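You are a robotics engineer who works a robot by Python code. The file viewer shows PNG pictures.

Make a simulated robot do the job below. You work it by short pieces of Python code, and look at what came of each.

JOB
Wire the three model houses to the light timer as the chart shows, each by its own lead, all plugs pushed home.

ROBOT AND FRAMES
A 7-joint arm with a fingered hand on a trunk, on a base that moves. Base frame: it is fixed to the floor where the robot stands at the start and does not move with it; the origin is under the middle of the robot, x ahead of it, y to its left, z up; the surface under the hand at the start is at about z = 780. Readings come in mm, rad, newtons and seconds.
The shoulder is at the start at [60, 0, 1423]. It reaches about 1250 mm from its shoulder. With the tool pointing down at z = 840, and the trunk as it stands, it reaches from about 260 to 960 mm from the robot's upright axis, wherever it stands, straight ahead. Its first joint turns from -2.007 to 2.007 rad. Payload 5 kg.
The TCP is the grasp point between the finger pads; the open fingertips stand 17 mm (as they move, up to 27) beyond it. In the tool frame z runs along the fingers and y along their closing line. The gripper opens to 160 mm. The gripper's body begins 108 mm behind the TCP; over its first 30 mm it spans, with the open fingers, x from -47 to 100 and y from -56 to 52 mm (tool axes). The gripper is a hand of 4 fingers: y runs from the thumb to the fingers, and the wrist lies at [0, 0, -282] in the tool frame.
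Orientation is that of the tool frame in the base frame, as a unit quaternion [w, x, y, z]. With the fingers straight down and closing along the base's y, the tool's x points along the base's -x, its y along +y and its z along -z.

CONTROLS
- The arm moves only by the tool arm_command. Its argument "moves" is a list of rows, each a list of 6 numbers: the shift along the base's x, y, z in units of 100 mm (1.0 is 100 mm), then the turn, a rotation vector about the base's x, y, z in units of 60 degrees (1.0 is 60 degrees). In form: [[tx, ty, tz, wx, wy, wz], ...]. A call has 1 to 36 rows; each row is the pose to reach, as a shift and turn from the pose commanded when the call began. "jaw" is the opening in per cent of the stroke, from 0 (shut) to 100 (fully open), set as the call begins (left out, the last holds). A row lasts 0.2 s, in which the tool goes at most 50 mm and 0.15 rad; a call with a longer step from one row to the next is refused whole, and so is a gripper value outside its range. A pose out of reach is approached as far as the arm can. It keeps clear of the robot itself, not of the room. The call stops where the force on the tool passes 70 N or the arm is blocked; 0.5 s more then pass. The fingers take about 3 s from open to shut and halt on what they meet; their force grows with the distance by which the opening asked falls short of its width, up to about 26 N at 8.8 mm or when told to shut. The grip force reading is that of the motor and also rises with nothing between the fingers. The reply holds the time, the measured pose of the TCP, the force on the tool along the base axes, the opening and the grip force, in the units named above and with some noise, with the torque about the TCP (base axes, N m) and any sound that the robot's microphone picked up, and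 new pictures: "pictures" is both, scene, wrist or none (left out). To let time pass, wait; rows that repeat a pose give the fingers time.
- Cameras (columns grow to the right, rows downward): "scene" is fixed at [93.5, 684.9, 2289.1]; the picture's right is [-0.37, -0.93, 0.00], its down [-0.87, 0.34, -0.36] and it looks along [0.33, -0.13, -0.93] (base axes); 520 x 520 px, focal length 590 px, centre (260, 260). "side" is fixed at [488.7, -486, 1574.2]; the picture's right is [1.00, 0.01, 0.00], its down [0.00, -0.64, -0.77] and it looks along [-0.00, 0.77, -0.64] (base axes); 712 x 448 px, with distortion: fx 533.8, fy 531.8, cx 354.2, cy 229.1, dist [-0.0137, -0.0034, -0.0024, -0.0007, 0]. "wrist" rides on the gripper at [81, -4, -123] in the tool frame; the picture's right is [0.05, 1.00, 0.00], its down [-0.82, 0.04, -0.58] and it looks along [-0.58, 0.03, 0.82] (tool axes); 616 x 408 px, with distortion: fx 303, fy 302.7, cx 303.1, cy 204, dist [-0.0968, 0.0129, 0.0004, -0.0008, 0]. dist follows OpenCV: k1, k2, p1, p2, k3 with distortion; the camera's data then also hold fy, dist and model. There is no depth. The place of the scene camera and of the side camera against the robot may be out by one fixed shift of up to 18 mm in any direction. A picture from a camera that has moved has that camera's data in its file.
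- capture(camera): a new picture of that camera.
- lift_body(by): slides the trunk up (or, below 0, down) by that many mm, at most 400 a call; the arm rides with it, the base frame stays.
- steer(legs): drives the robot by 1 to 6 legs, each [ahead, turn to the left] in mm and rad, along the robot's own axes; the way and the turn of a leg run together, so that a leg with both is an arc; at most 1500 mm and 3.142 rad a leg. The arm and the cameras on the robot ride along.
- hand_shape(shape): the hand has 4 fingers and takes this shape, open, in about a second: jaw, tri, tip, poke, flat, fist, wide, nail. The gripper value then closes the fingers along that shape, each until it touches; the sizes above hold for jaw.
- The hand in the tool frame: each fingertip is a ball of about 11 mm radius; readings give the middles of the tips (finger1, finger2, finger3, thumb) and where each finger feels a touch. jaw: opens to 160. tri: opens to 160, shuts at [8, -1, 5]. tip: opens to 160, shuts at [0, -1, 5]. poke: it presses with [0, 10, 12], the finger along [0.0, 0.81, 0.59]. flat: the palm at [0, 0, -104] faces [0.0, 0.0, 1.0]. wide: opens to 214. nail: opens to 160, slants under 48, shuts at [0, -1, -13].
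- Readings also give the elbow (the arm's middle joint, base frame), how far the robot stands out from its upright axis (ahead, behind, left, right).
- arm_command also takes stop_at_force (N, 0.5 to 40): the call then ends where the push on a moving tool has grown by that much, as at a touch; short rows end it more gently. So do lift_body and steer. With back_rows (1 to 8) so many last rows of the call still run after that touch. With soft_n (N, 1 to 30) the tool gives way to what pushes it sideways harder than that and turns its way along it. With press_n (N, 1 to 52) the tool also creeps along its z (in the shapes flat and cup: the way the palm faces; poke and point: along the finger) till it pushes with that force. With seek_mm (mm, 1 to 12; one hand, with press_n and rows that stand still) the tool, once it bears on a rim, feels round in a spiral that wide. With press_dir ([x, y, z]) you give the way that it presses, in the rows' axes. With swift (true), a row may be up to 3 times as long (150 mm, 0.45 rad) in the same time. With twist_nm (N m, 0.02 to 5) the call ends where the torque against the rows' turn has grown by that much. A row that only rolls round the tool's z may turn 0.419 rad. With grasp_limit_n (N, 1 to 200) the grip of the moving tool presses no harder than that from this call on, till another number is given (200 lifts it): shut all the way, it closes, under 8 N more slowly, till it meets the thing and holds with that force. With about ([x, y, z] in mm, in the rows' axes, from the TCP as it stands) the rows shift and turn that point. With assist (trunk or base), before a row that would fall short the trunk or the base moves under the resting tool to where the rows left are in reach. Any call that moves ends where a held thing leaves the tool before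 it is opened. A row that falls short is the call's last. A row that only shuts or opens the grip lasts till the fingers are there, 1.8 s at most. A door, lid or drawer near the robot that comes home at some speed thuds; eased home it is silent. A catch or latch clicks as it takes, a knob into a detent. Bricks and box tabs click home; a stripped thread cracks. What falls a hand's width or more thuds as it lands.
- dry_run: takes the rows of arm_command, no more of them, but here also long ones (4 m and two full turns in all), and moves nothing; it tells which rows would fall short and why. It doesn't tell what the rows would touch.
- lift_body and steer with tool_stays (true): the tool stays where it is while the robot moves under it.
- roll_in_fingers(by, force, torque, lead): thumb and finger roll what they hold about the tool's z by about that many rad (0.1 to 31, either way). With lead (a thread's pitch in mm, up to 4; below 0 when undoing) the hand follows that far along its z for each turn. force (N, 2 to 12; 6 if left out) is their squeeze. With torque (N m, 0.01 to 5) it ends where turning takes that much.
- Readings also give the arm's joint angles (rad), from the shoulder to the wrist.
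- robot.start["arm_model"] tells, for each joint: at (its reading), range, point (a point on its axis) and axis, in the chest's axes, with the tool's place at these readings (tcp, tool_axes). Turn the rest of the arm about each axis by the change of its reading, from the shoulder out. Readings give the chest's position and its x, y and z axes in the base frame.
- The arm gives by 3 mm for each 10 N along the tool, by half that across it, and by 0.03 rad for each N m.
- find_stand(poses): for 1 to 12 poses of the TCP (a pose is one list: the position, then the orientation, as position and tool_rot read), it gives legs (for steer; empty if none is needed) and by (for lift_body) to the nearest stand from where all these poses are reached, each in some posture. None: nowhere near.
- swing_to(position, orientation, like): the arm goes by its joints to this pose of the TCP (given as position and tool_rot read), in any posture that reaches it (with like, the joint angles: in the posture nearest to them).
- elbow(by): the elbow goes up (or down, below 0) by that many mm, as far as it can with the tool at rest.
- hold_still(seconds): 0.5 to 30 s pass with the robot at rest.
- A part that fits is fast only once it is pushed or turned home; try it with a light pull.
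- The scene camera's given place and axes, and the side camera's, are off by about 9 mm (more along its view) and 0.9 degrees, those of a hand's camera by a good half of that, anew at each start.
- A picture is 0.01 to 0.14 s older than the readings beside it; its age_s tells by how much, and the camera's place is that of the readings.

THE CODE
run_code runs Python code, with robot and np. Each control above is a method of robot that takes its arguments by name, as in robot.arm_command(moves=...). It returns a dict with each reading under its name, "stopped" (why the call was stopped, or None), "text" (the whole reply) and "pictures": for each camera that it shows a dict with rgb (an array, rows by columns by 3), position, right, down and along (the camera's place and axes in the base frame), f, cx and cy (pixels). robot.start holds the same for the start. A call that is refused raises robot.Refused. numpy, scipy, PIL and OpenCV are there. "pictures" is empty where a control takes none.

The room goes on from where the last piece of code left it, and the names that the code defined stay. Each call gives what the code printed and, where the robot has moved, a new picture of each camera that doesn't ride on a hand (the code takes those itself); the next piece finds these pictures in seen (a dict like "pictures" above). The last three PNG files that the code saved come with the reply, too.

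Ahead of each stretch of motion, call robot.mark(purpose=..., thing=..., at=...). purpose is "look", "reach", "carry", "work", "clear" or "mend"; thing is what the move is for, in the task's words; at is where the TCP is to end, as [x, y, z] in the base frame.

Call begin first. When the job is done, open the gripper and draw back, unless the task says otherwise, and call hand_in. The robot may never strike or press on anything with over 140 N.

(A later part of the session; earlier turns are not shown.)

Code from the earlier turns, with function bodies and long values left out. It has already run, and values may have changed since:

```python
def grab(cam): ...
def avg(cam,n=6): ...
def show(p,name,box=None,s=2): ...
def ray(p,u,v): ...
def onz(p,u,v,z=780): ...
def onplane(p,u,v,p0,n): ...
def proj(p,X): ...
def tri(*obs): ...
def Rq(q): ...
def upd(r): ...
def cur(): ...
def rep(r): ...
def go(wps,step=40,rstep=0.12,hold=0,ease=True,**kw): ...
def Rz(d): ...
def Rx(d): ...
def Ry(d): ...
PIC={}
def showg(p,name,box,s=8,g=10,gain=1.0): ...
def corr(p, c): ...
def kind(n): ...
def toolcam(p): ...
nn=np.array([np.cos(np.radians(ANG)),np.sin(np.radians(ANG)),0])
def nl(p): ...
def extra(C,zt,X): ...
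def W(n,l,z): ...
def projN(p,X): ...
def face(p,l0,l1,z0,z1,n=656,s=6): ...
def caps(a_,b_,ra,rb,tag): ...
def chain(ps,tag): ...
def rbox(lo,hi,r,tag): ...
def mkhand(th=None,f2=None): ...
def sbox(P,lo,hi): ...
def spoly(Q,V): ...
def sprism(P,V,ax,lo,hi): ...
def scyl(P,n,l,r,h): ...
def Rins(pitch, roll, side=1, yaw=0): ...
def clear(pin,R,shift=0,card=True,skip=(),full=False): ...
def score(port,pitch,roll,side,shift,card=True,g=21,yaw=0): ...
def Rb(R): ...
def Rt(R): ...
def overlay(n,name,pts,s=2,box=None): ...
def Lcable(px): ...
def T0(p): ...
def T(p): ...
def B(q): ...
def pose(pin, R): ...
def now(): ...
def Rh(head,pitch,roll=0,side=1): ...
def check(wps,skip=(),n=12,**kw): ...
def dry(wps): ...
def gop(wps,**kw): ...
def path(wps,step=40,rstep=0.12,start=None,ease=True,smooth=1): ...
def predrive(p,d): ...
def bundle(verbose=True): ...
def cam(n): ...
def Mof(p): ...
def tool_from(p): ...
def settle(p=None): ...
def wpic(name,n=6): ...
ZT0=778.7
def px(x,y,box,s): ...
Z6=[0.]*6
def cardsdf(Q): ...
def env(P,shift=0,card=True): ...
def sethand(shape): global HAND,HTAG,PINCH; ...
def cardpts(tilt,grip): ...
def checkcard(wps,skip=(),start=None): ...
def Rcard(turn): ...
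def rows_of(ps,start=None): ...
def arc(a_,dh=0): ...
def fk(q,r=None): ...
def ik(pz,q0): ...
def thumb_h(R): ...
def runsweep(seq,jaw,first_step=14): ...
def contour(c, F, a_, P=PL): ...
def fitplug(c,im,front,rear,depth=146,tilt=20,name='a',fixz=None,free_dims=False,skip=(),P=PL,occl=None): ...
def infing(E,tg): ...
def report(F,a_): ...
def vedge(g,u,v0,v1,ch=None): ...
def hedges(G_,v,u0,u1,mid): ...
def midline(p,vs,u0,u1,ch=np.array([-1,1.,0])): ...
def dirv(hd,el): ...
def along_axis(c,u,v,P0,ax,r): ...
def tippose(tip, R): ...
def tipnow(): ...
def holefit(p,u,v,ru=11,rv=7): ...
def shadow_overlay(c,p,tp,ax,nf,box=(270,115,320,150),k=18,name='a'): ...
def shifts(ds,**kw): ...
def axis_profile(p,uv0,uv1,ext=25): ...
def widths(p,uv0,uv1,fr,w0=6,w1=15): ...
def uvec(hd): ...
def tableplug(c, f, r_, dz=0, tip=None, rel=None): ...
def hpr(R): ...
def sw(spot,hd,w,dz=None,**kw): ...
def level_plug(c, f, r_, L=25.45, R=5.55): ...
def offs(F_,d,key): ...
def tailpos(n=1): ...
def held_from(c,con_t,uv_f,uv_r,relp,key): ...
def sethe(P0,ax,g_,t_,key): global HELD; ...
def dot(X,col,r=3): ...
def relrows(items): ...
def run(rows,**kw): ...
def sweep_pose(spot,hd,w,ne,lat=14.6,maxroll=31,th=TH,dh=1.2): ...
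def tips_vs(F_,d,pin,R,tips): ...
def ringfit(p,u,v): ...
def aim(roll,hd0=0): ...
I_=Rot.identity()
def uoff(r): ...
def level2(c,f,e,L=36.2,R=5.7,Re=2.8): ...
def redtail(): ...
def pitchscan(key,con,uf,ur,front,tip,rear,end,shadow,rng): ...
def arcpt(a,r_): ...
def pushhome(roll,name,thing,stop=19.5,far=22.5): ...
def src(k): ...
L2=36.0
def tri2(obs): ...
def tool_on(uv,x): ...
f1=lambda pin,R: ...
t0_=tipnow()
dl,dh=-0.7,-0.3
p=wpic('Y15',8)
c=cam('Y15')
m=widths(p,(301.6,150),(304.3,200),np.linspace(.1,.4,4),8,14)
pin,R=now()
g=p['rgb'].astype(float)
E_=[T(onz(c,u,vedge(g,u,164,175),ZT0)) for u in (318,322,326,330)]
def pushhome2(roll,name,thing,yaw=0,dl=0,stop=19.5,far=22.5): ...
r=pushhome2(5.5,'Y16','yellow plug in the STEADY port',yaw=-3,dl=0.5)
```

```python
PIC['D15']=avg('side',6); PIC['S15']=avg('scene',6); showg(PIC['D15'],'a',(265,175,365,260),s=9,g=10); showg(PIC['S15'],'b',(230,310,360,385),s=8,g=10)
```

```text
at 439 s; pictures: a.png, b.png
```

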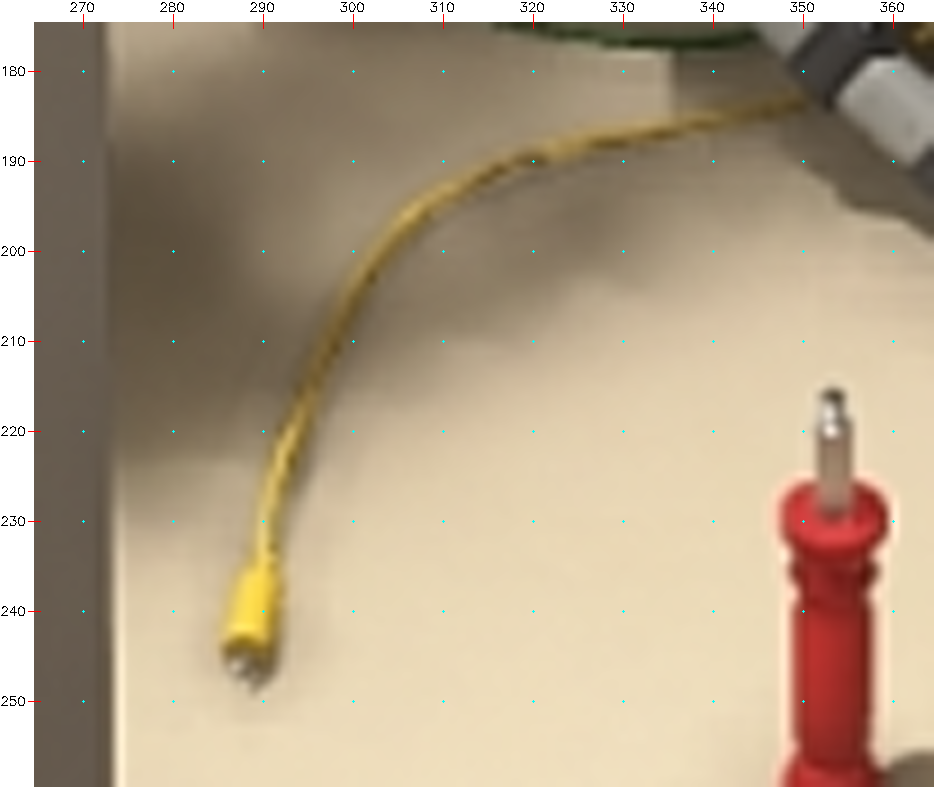

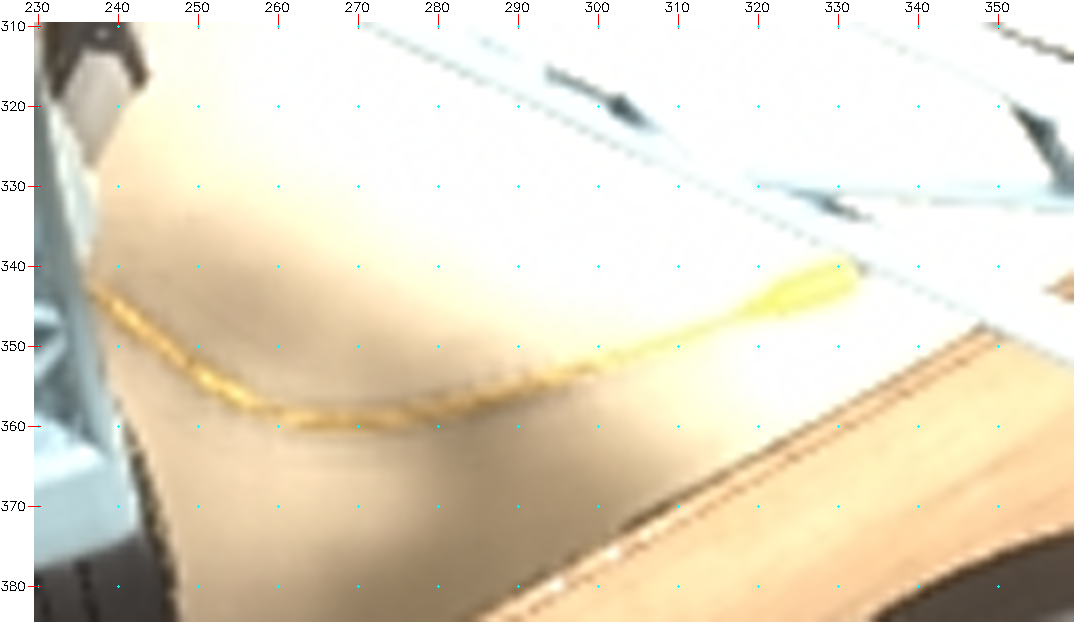

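```python
a,b=[T(onz(cam('S15'),*uv,ZT0+5.7)) for uv in[(331.5,341),(322.3,344)]]; a2,b2=[T(onz(cam('D15'),*uv,ZT0+5.7)) for uv in[(288.5,245),(289.7,237)]]; print(a,b,a2,b2)
print([T(onz(cam('D15'),*uv,ZT0+2)).round().tolist() for uv in[(290.5,231),(295,217),(302,201),(311,192),(325,187.5),(345,184)]])
sp=(a+a2)/2*0.45+(b+b2)/2*0.55; hd0=np.degrees(np.arctan2(*((a-b)+(a2-b2))[[1,0]]))%360; print(sp,hd0)
pin,R=now(); Rr_=Rh(353,53.5,5.5)
wR=[(pin+[-24,-2,36],Rh(351,52,5)),((530,560,125),Rh(322,38,3)),((sp[0]+8,sp[1]+35,92),Rh(278,17,0)),((sp[0],sp[1],48),Rh(270,13,0))]
ck=check(wR[1:],start=pose(*wR[0])); t_=dry(wR+[((sp[0],sp[1],16),Rh(270,13,0)),((370,385,16),Rh(285,13,0)),((360,392,6),Rh(250,48,-31))]); print(ck,t_)
if ck[0][0]>15 and 'every row' in t_ and 245<hd0<275:
    robot.mark(purpose='clear',thing='yellow plug in the STEADY port',at=[float(v) for v in pose(*wR[0])[0]])
    ps=[pose(pin+[1.2,-0.9,0.4],R)]*2+path([pose(pin+[-4,-1.5,11],R),pose(*wR[0])],step=13,start=cur(),ease=False)
    r=run(rows_of(ps),jaw=11,stop_at_force=12)
    if not r['stopped']:
        robot.mark(purpose='reach',thing='yellow lead, second plug',at=[float(v) for v in pose((sp[0],sp[1],16),Rh(270,13,0))[0]])
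        r=gop(wR[1:],step=34,hold=1); print(r['joint angles'])
        p=wpic('Z1',6); print(now()[0]); show(p,'w',s=2); showg(p,'a',(235,115,375,265),7)
```

```text
[391.7 374.5   5.7] [396.7 399.2   5.7] [393.6 370.7   5.7] [397.  397.9   5.7]
[[399.0, 424.0, 2.0], [411.0, 475.0, 2.0], [431.0, 537.0, 2.0], [455.0, 572.0, 2.0], [491.0, 588.0, 2.0], [543.0, 598.0, 2.0]]
[395.  386.9   5.7] 260.78911821651917
((34.9, 'timer', 'thumb'), [609.0, 608.0, 73.0]) every row is in reach
fingertips at the last pose, as now bent (base frame): [[212.0, 436.0, 755.0], [294.0, 437.0, 777.0], [243.0, 471.0, 717.0], [317.0, 435.0, 793.0]]
t 441.7 pos [528.2, 684.6, 849.8] F [1.1, -0.2, -0.2] T [0.04, 0.0, 0.01] open 18.1 ff 0.2 stop None
  F(n,l,h) [ 1.1 -0.3 -0.2] None [29.7, 125.2, -15.2] {}
t 445.2 pos [342.2, 435.1, 832.6] F [-0.1, 1.0, 0.0] T [0.0, -0.01, 0.04] open 18.0 ff 0.0 stop None
  pinch [395.6 386.9  48.8]
[0.215, 1.429, 0.503, 2.332, -2.169, 0.922, -0.864]
[394.3 388.3  48.4]
at 445 s; pictures: scene, side, w.png, a.png
```

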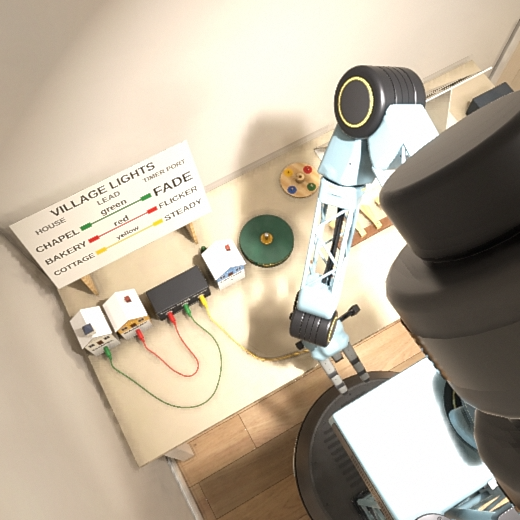

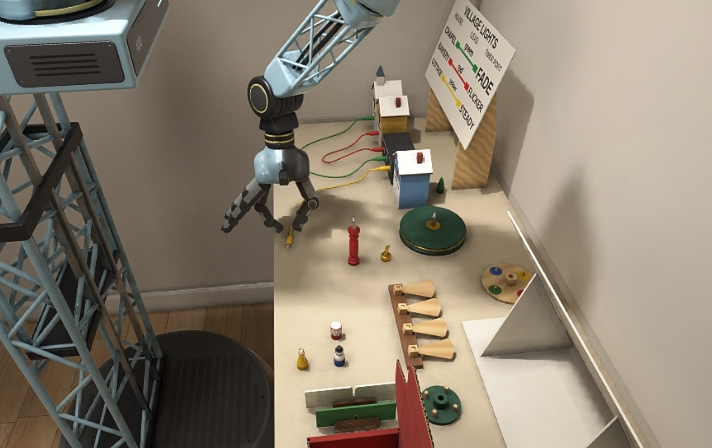

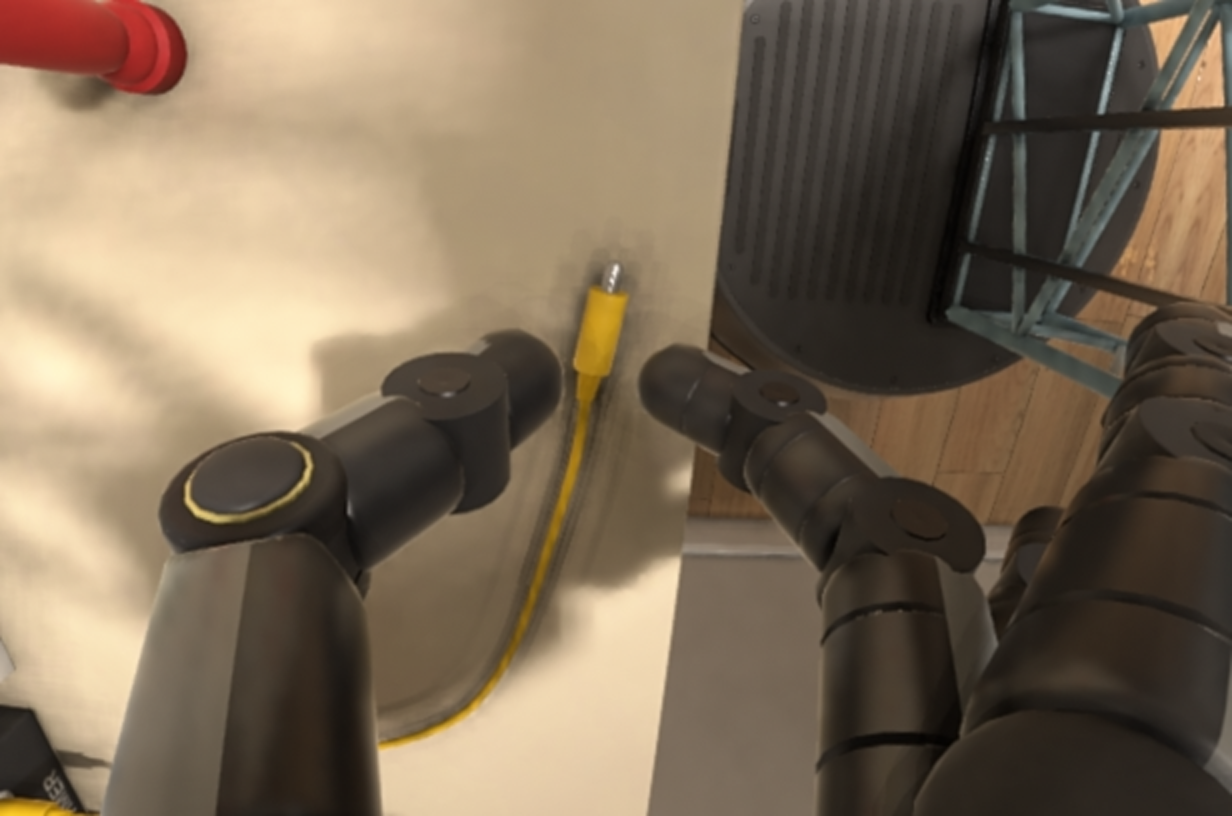

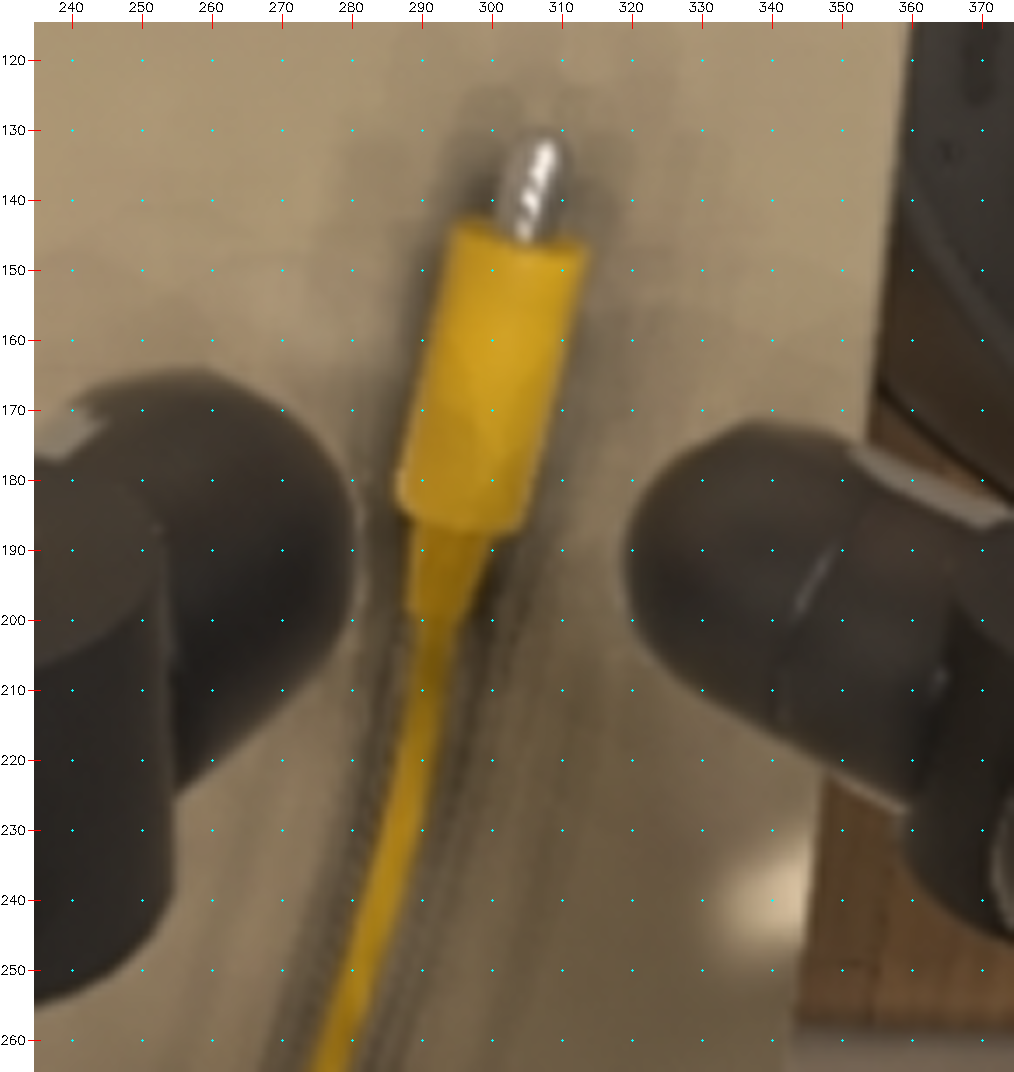

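```python
c=cam('Z1'); F_,d=level2(c,(303.8,146.6),(291.7,200.7),L2); offs(F_,d,'Z1'); F2,R2,Lm,hd0=tableplug(c,(303.8,146.6),(295.3,187.3),0); print(F2,Lm,hd0)
print('edge',[T(onz(c,*uv,ZT0)).round(1).tolist() for uv in[(359.3,120),(354,170),(344,255)]])
d=np.array([np.cos(np.radians(hd0)),np.sin(np.radians(hd0)),0]); sp=F2-14.5*d; HC=16.6
Rc0=Rh(270,13,0); print(sp)
ps=path([pose(np.r_[sp[:2],HC],Rc0)],step=7,rstep=0.04); ps+=[ps[-1]]
r=run(rows_of(ps),stop_at_force=5)
r=run(relrows([((0,0,1.0 if r['stopped'] else 0),I_)]*2),jaw=3.5,grasp_limit_n=1); print(r['fingertips'])
p=wpic('Z2',4); print(now()[0]); showg(p,'a',(225,115,385,265),6)
```

```text
Z1 front [392.3 373.9   4.7] hd 260.2 g 14.6 up -43.7 y -0.3 off(table) [  0.5  -0.1 -43.7]
[392.3 373.7   5.6] 25.61 261.0
edge [[359.6, 358.0, 0.0], [359.6, 389.4, 0.0], [359.8, 452.6, 0.0]]
[394.6 388.1   5.6]
t 446.9 pos [343.7, 434.5, 800.4] F [-0.6, -0.6, -0.4] T [-0.02, 0.02, 0.01] open 18.0 ff 0.2 stop None
  F(n,l,h) [-0.7 -0.5 -0.4] None [29.7, 125.2, -15.2] {}
t 448.6 pos [343.5, 434.2, 800.7] F [1.2, 0.5, -0.5] T [-0.01, 0.01, 0.02] open 5.7 ff 0.0 stop None
  F(n,l,h) [-0.  0.  0.] None [30.0, 123.7, -15.3] {}
[[30.0, 123.7, -15.3], [-0.5, 13.8, 6.9], [-30.4, 123.1, -13.3], [0.6, -15.2, 4.8]]
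[394.  387.5  16.9]
at 449 s; pictures: scene, side, a.png
```

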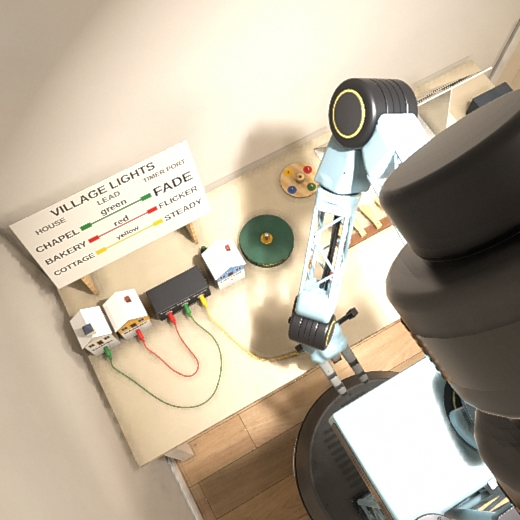

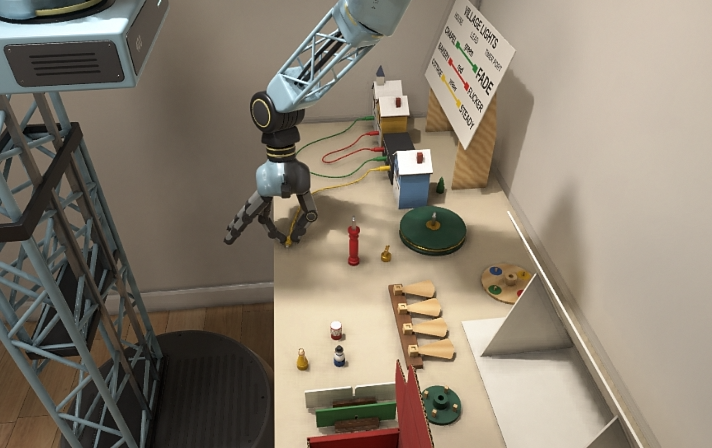

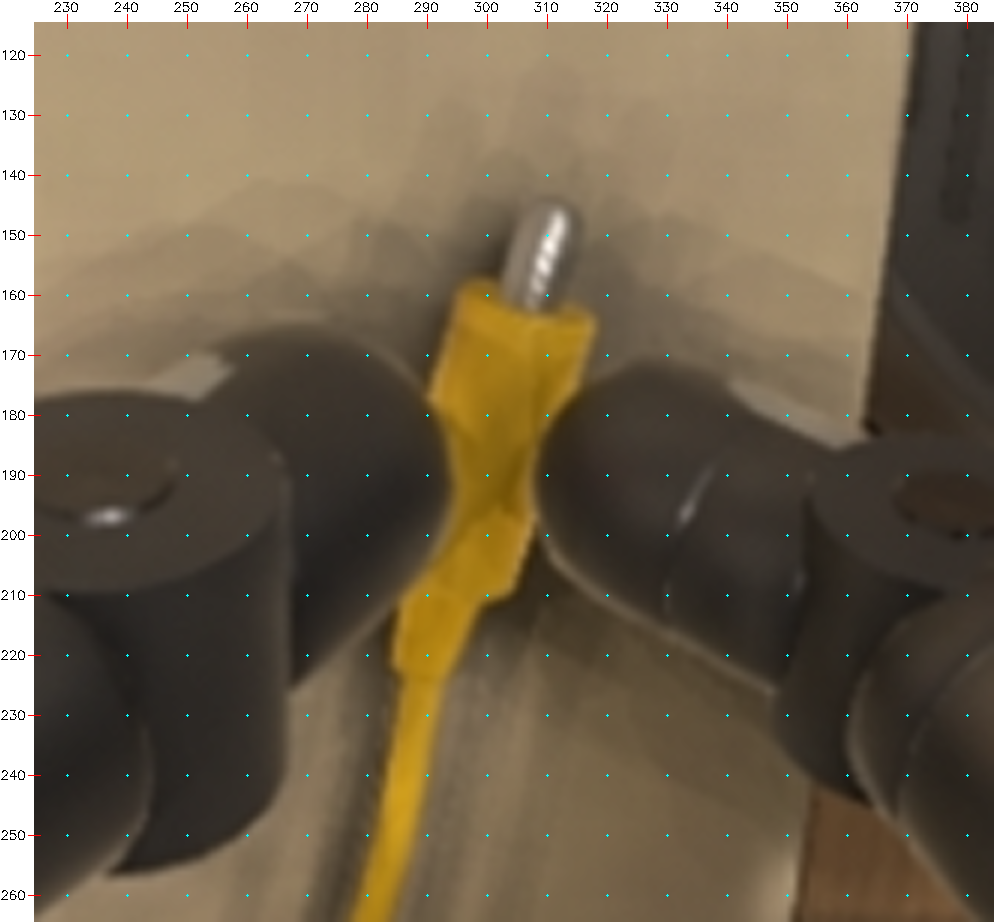

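```python
pin,R=now(); end=np.array([368.3,pin[1]+8.0,pin[2]-0.7])
robot.mark(purpose='carry',thing='yellow lead, second plug, slide it to the table edge to get hold of it',at=[float(v) for v in pose(end,Rh(287,13,0))[0]])
w=[(np.r_[(pin+(end-pin)*s)[:2],end[2]],Rh(270+17*s,13,0)) for s in (0.08,0.3,0.55,0.8,1)]
ps=path([pose(*x) for x in w],step=5,rstep=0.06); ps+=[ps[-1]]
r=run(rows_of(ps))
p=wpic('Z3',4); print(now()[0],hpr(now()[1])); show(p,'w'); showg(p,'a',(225,115,385,265),6)
```

```text
t 450.5 pos [313.9, 438.5, 801.8] F [0.3, 0.1, 0.4] T [0.01, -0.01, 0.0] open 5.9 ff 0.0 stop None
  F(n,l,h) [0.3 0.1 0.4] [None, [0.4, 6.0, 12.1], None, [-3.3, -7.4, 10.6]] [30.0, 123.7, -15.3] {}
[366.1 396.   16.7] [287.2  12.8   0. ]
at 451 s; pictures: scene, side, w.png, a.png
```

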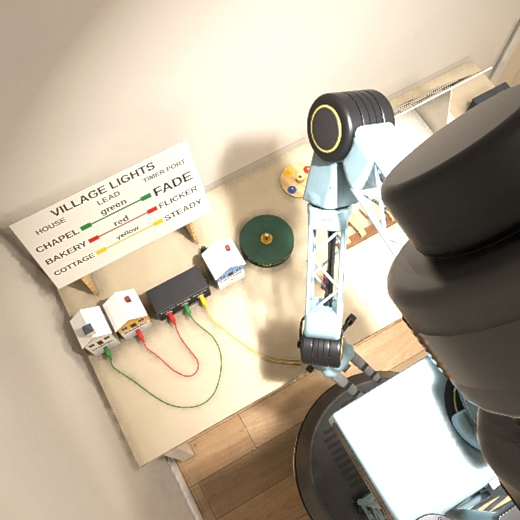

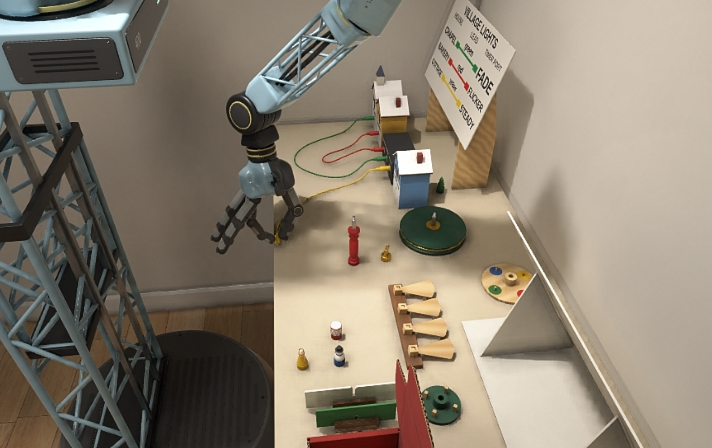

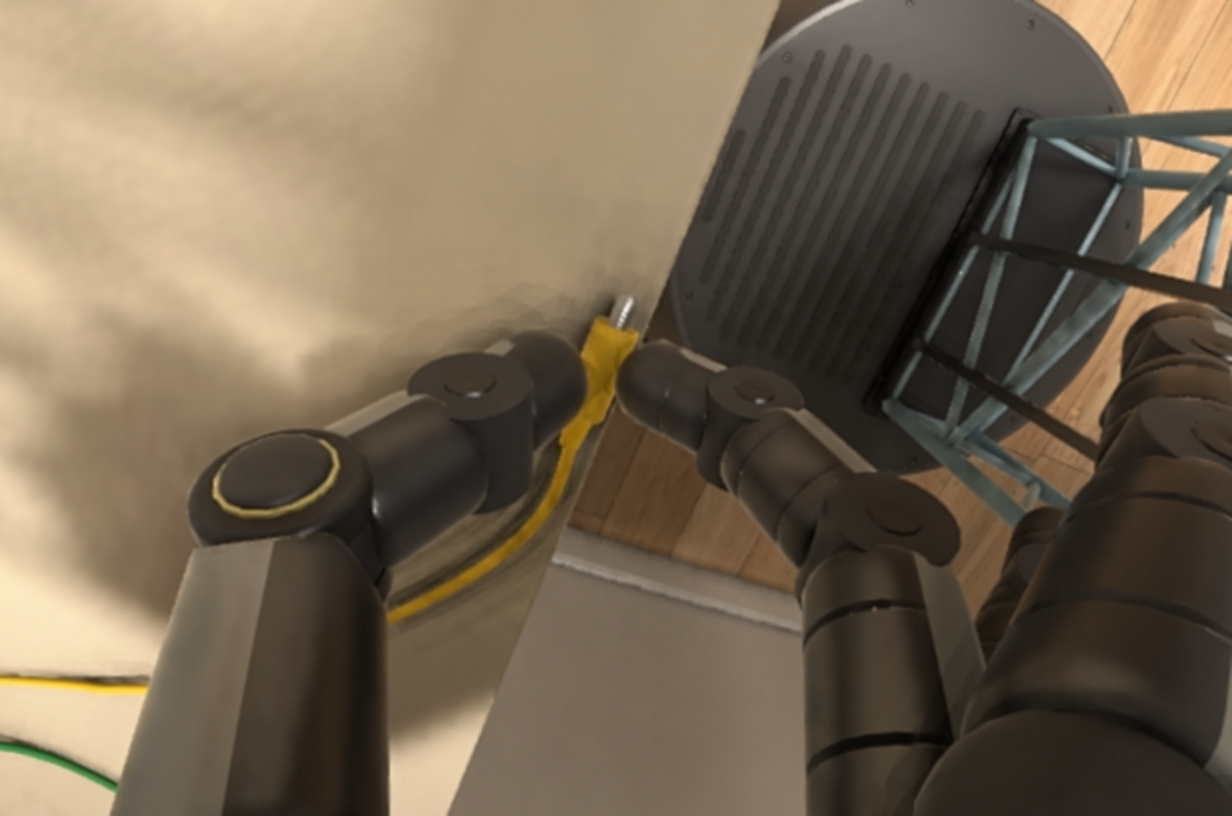

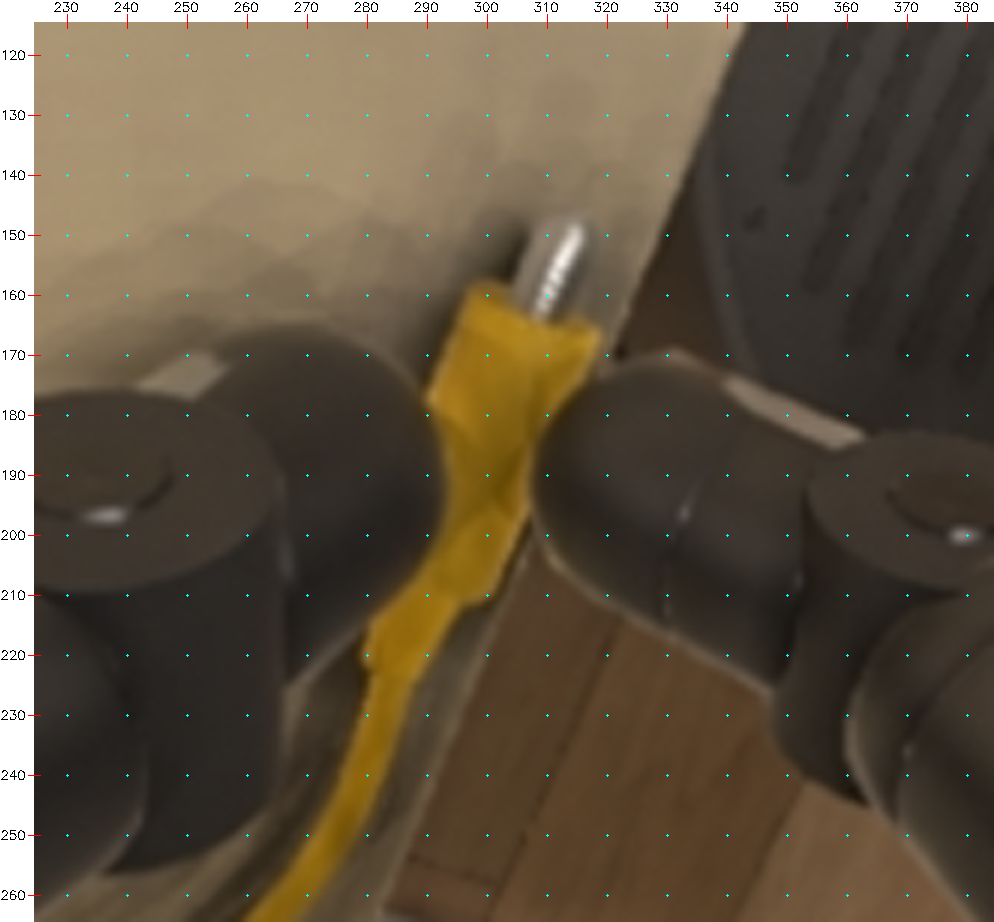

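```python
pin,R=now(); w=[(pin+[0.3,0.5,0.6],Rh(284,18,0)),(pin+[0.8,3.5,0.8],Rh(274,33,-2)),(pin+[1.0,6,-1.0],Rh(261,48,-7))]
robot.mark(purpose='reach',thing='yellow lead, second plug',at=[float(v) for v in pose((360,403,6.3),Rh(254,48,-31))[0]])
ck=check(w); t_=dry(w+[((360,403,6.3),Rh(254,48,-31))]); print(ck,t_)
if 'every row' in t_:
    ps=[cur()]+path([pose(*x) for x in w],step=4,rstep=0.09); ps+=[ps[-1]]
    r=run(rows_of(ps),jaw=10,grasp_limit_n=14); print(r['joint angles'],T(np.array(r['elbow'])))
    p=wpic('Z4',4); print(now()[0],hpr(now()[1])); show(p,'w'); showg(p,'a',(225,105,385,265),6)
```

```text
((4.1, 'table', 'thumb'), [366.0, 396.0, 17.0]) every row is in reach
fingertips at the last pose, as now bent (base frame): [[184.0, 458.0, 751.0], [297.0, 446.0, 777.0], [212.0, 495.0, 713.0], [321.0, 443.0, 794.0]]
t 453.6 pos [314.9, 449.3, 796.7] F [0.1, 0.6, 0.7] T [-0.02, -0.05, -0.03] open 15.7 ff 0.1 stop None
  F(n,l,h) [0.2 0.6 0.7] None [30.0, 123.7, -15.3] {}
[-0.152, 1.669, 0.546, 1.953, -1.564, 1.349, -0.819] [580.5 413.4 570.2]
[368.8 400.   15.1] [261.1  47.7  -7.1]
at 454 s; pictures: scene, side, w.png, a.png
```

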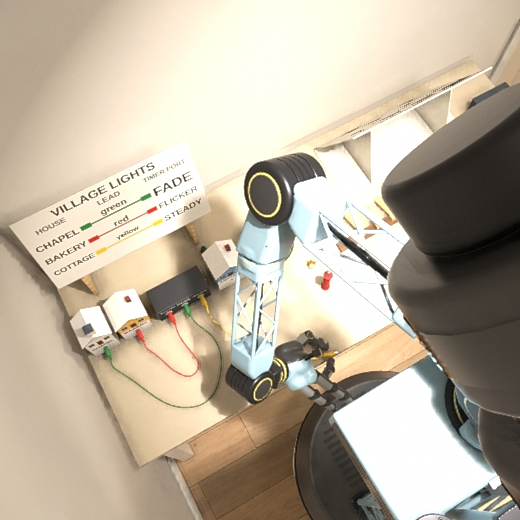

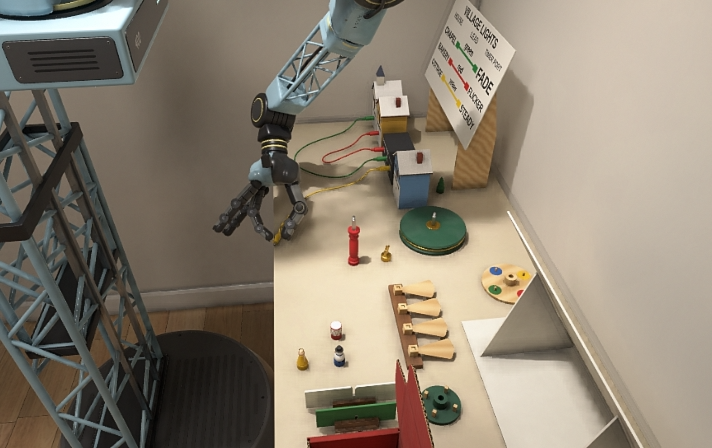

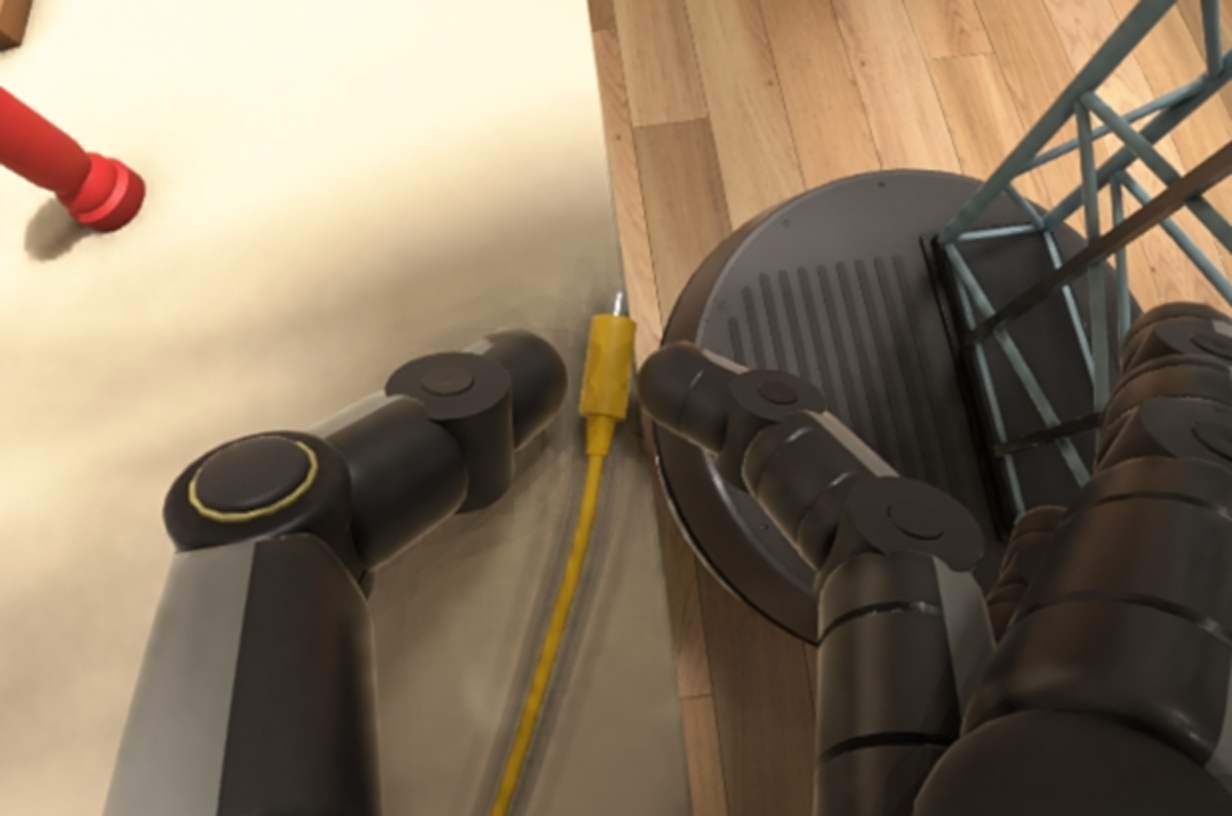

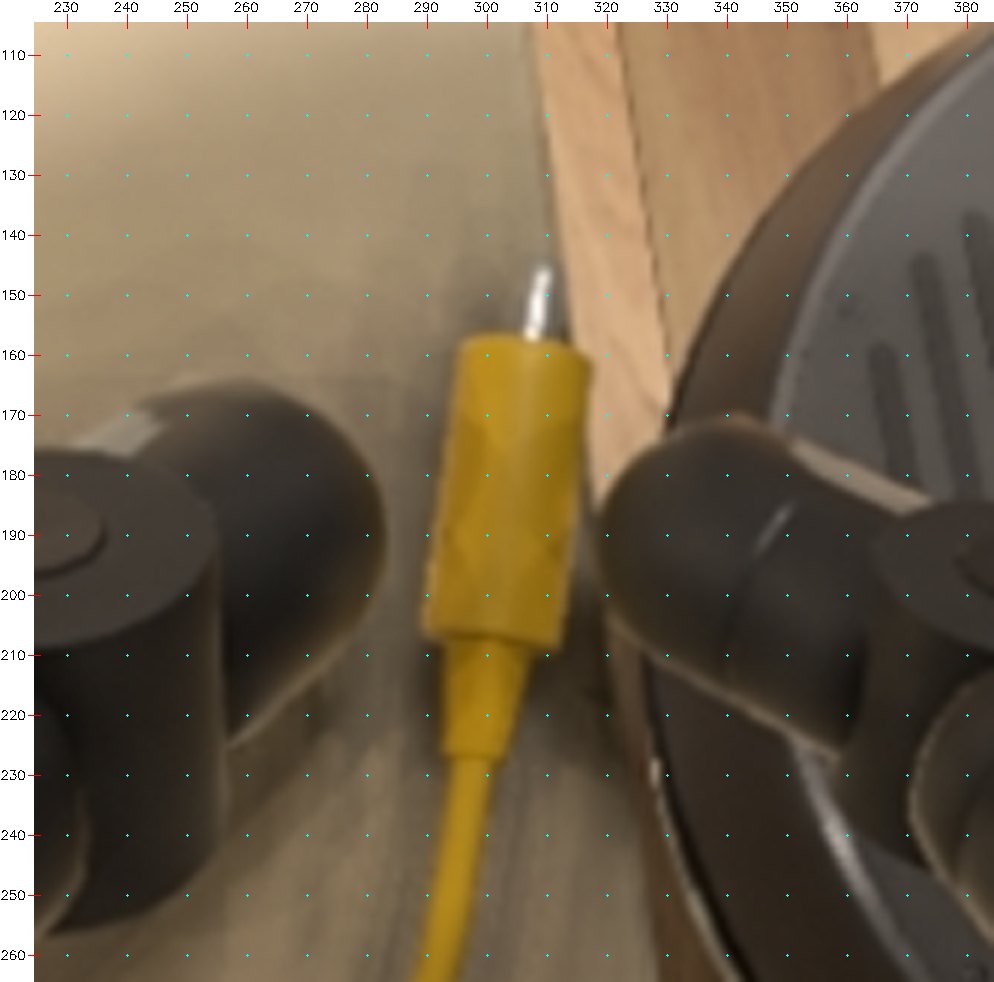

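```python
c=cam('Z4'); F_,d=level2(c,(306.8,156.7),(297.6,226.7),L2); offs(F_,d,'Z4'); F2,_,Lm,hd0=tableplug(c,(306.8,156.7),(300.7,206.7),0); print(F2,Lm,hd0)
ed=[T(onz(c,*uv,ZT0+F_[2]-5.6)) for uv in[(307.5,110),(312,145),(328,250)]]; print(ed); NE=ed[1][0]
sp0=F_-20.5*d; print(sp0,now()[0])
```

```text
Z4 front [364.  380.8   5.5] hd 256.0 g 19.8 up -9.4 y 1.3 off(table) [-0.1  0.  -9.5]
[363.9 380.8   5.6] 26.37 256.5
[array([359.7, 347.7,  -0.1]), array([359.8, 369.8,  -0.1]), array([358.9, 428.4,  -0.1])]
[368.9 400.7   5.5] [368.8 400.   15.1]
at 454 s; pictures: none, as the robot has not moved
```

```python
w=[((365.6,401.3,11.8),Rh(258,48,-13)),((363.0,402.0,9.2),Rh(255,48,-20)),((361.3,402.5,7.3),Rh(253,48,-27)),((360.2,402.8,6.4),Rh(252,48,-31))]
for x in w: print(clear(np.array(x[0]),x[1],full=True)[:1])
ps=path([pose(*x) for x in w],step=3,rstep=0.07,ease=False); ps+=[ps[-1]]
r=run(rows_of(ps),stop_at_force=10)
p=wpic('Z5',4); print(now()[0],hpr(now()[1])); showg(p,'a',(225,105,385,265),6,gain=1.2)
```

```text
[(2.0, 'table', 'f2')]
[(1.7, 'table', 'f2')]
[(2.1, 'table', 'f2')]
[(2.5, 'table', 'f2')]
t 455.6 pos [306.3, 452.0, 787.9] F [-0.2, 0.6, 0.3] T [0.02, 0.01, 0.0] open 15.7 ff 0.0 stop None
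  F(n,l,h) [-0.1  0.6  0.3] None [30.0, 123.7, -15.3] {}
[359.7 402.8   6.7] [251.8  48.1 -31. ]
at 456 s; pictures: scene, side, a.png
```

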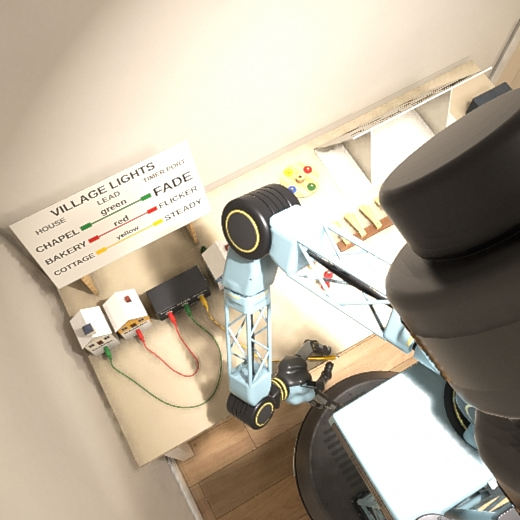

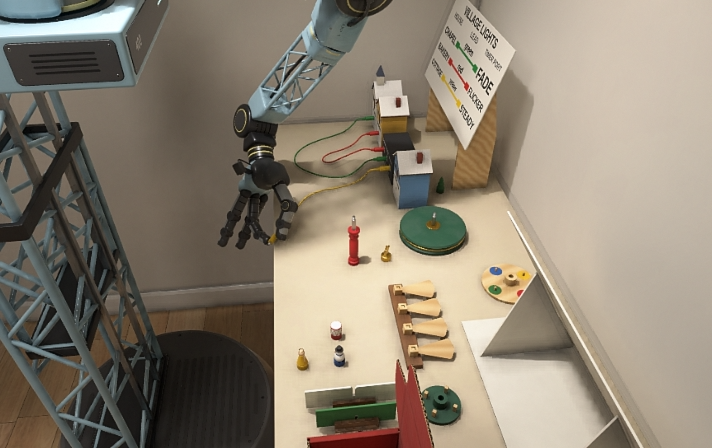

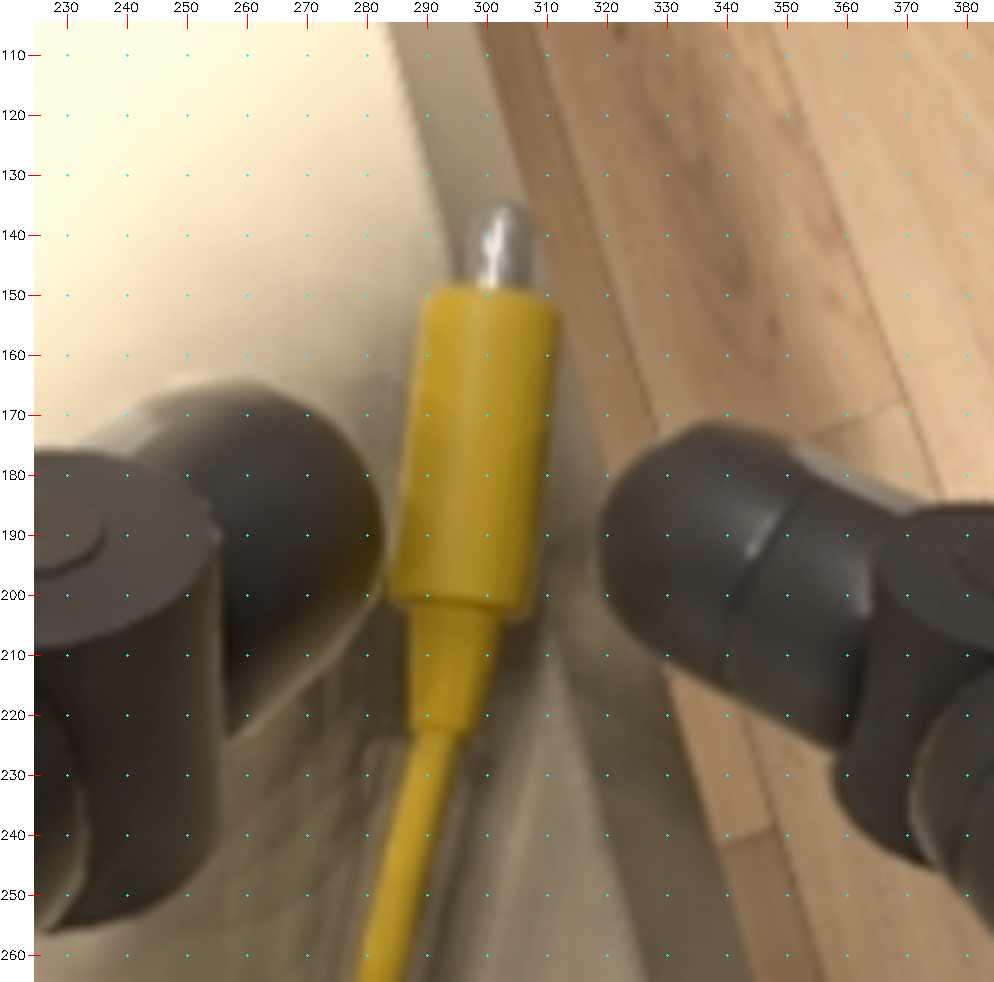

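```python
c=cam('Z5'); F_,d=level2(c,(301.3,148.1),(292.5,222.3),L2); g_,o=offs(F_,d,'Z5'); print([T(onz(c,*uv,ZT0+F_[2]-5.6)) for uv in[(284.5,110),(293.5,143),(323,250)]],tableplug(c,(301.3,148.1),(295.7,201.2),0))
```

```text
Z5 front [353.5 383.2   6.7] hd 247.0 g 20.5 up -1.0 y -1.7 off(table) [ 1.8 -0.8  0. ]
[array([358.3, 349.3,   1.1]), array([358.4, 372.2,   1.1]), array([358.3, 432.4,   1.1])] (array([354.1, 382.8,   5.6]), array([364.1, 407.3,   5.6]), np.float64(26.48), np.float64(247.8))
at 456 s; pictures: none, as the robot has not moved
```

```python
pin,R=now(); a_=R.inv().apply(d); up=R.apply(np.array([a_[2],0,-a_[0]])); print(up)
r=run(relrows([(1.3*up,Rz(-3))]*2))
p=wpic('Z6',4); showg(p,'b',(225,105,385,265),6,gain=1.2)
r=run([Z6]*3,jaw=0,grasp_limit_n=13); print(r['fingertips'],r['touch'],uoff(r) if r.get('touch') and r['touch'][1] and r['touch'][3] else None); p=wpic('Z7',4); print(now()[0]); showg(p,'a',(225,105,385,265),6,gain=1.2)
```

```text
[-0.5  0.2  0.9]
t 456.9 pos [304.2, 452.8, 788.9] F [-0.4, 0.2, 0.0] T [0.01, 0.0, -0.01] open 15.7 ff 0.0 stop None
  F(n,l,h) [-0.4  0.2  0. ] None [30.0, 123.7, -15.3] {}
t 458.6 pos [304.3, 452.4, 788.9] F [0.6, -0.2, 0.2] T [-0.03, 0.0, 0.0] open 8.8 ff 13.0 stop None
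  F(n,l,h) [ 0.1 -0.2  0.1] [None, [-1.1, 7.3, 5.6], None, [-1.1, -4.6, 4.2]] [30.2, 100.8, 1.8] {}
[[30.2, 100.8, 1.8], [0.1, 14.2, 5.8], [-29.9, 100.8, 2.4], [0.4, -14.4, 4.3]] [None, [-1.1, 7.3, 5.6], None, [-1.1, -4.6, 4.2]] -0.9
[359.8 404.    7.3]
at 459 s; pictures: scene, side, b.png, a.png
```

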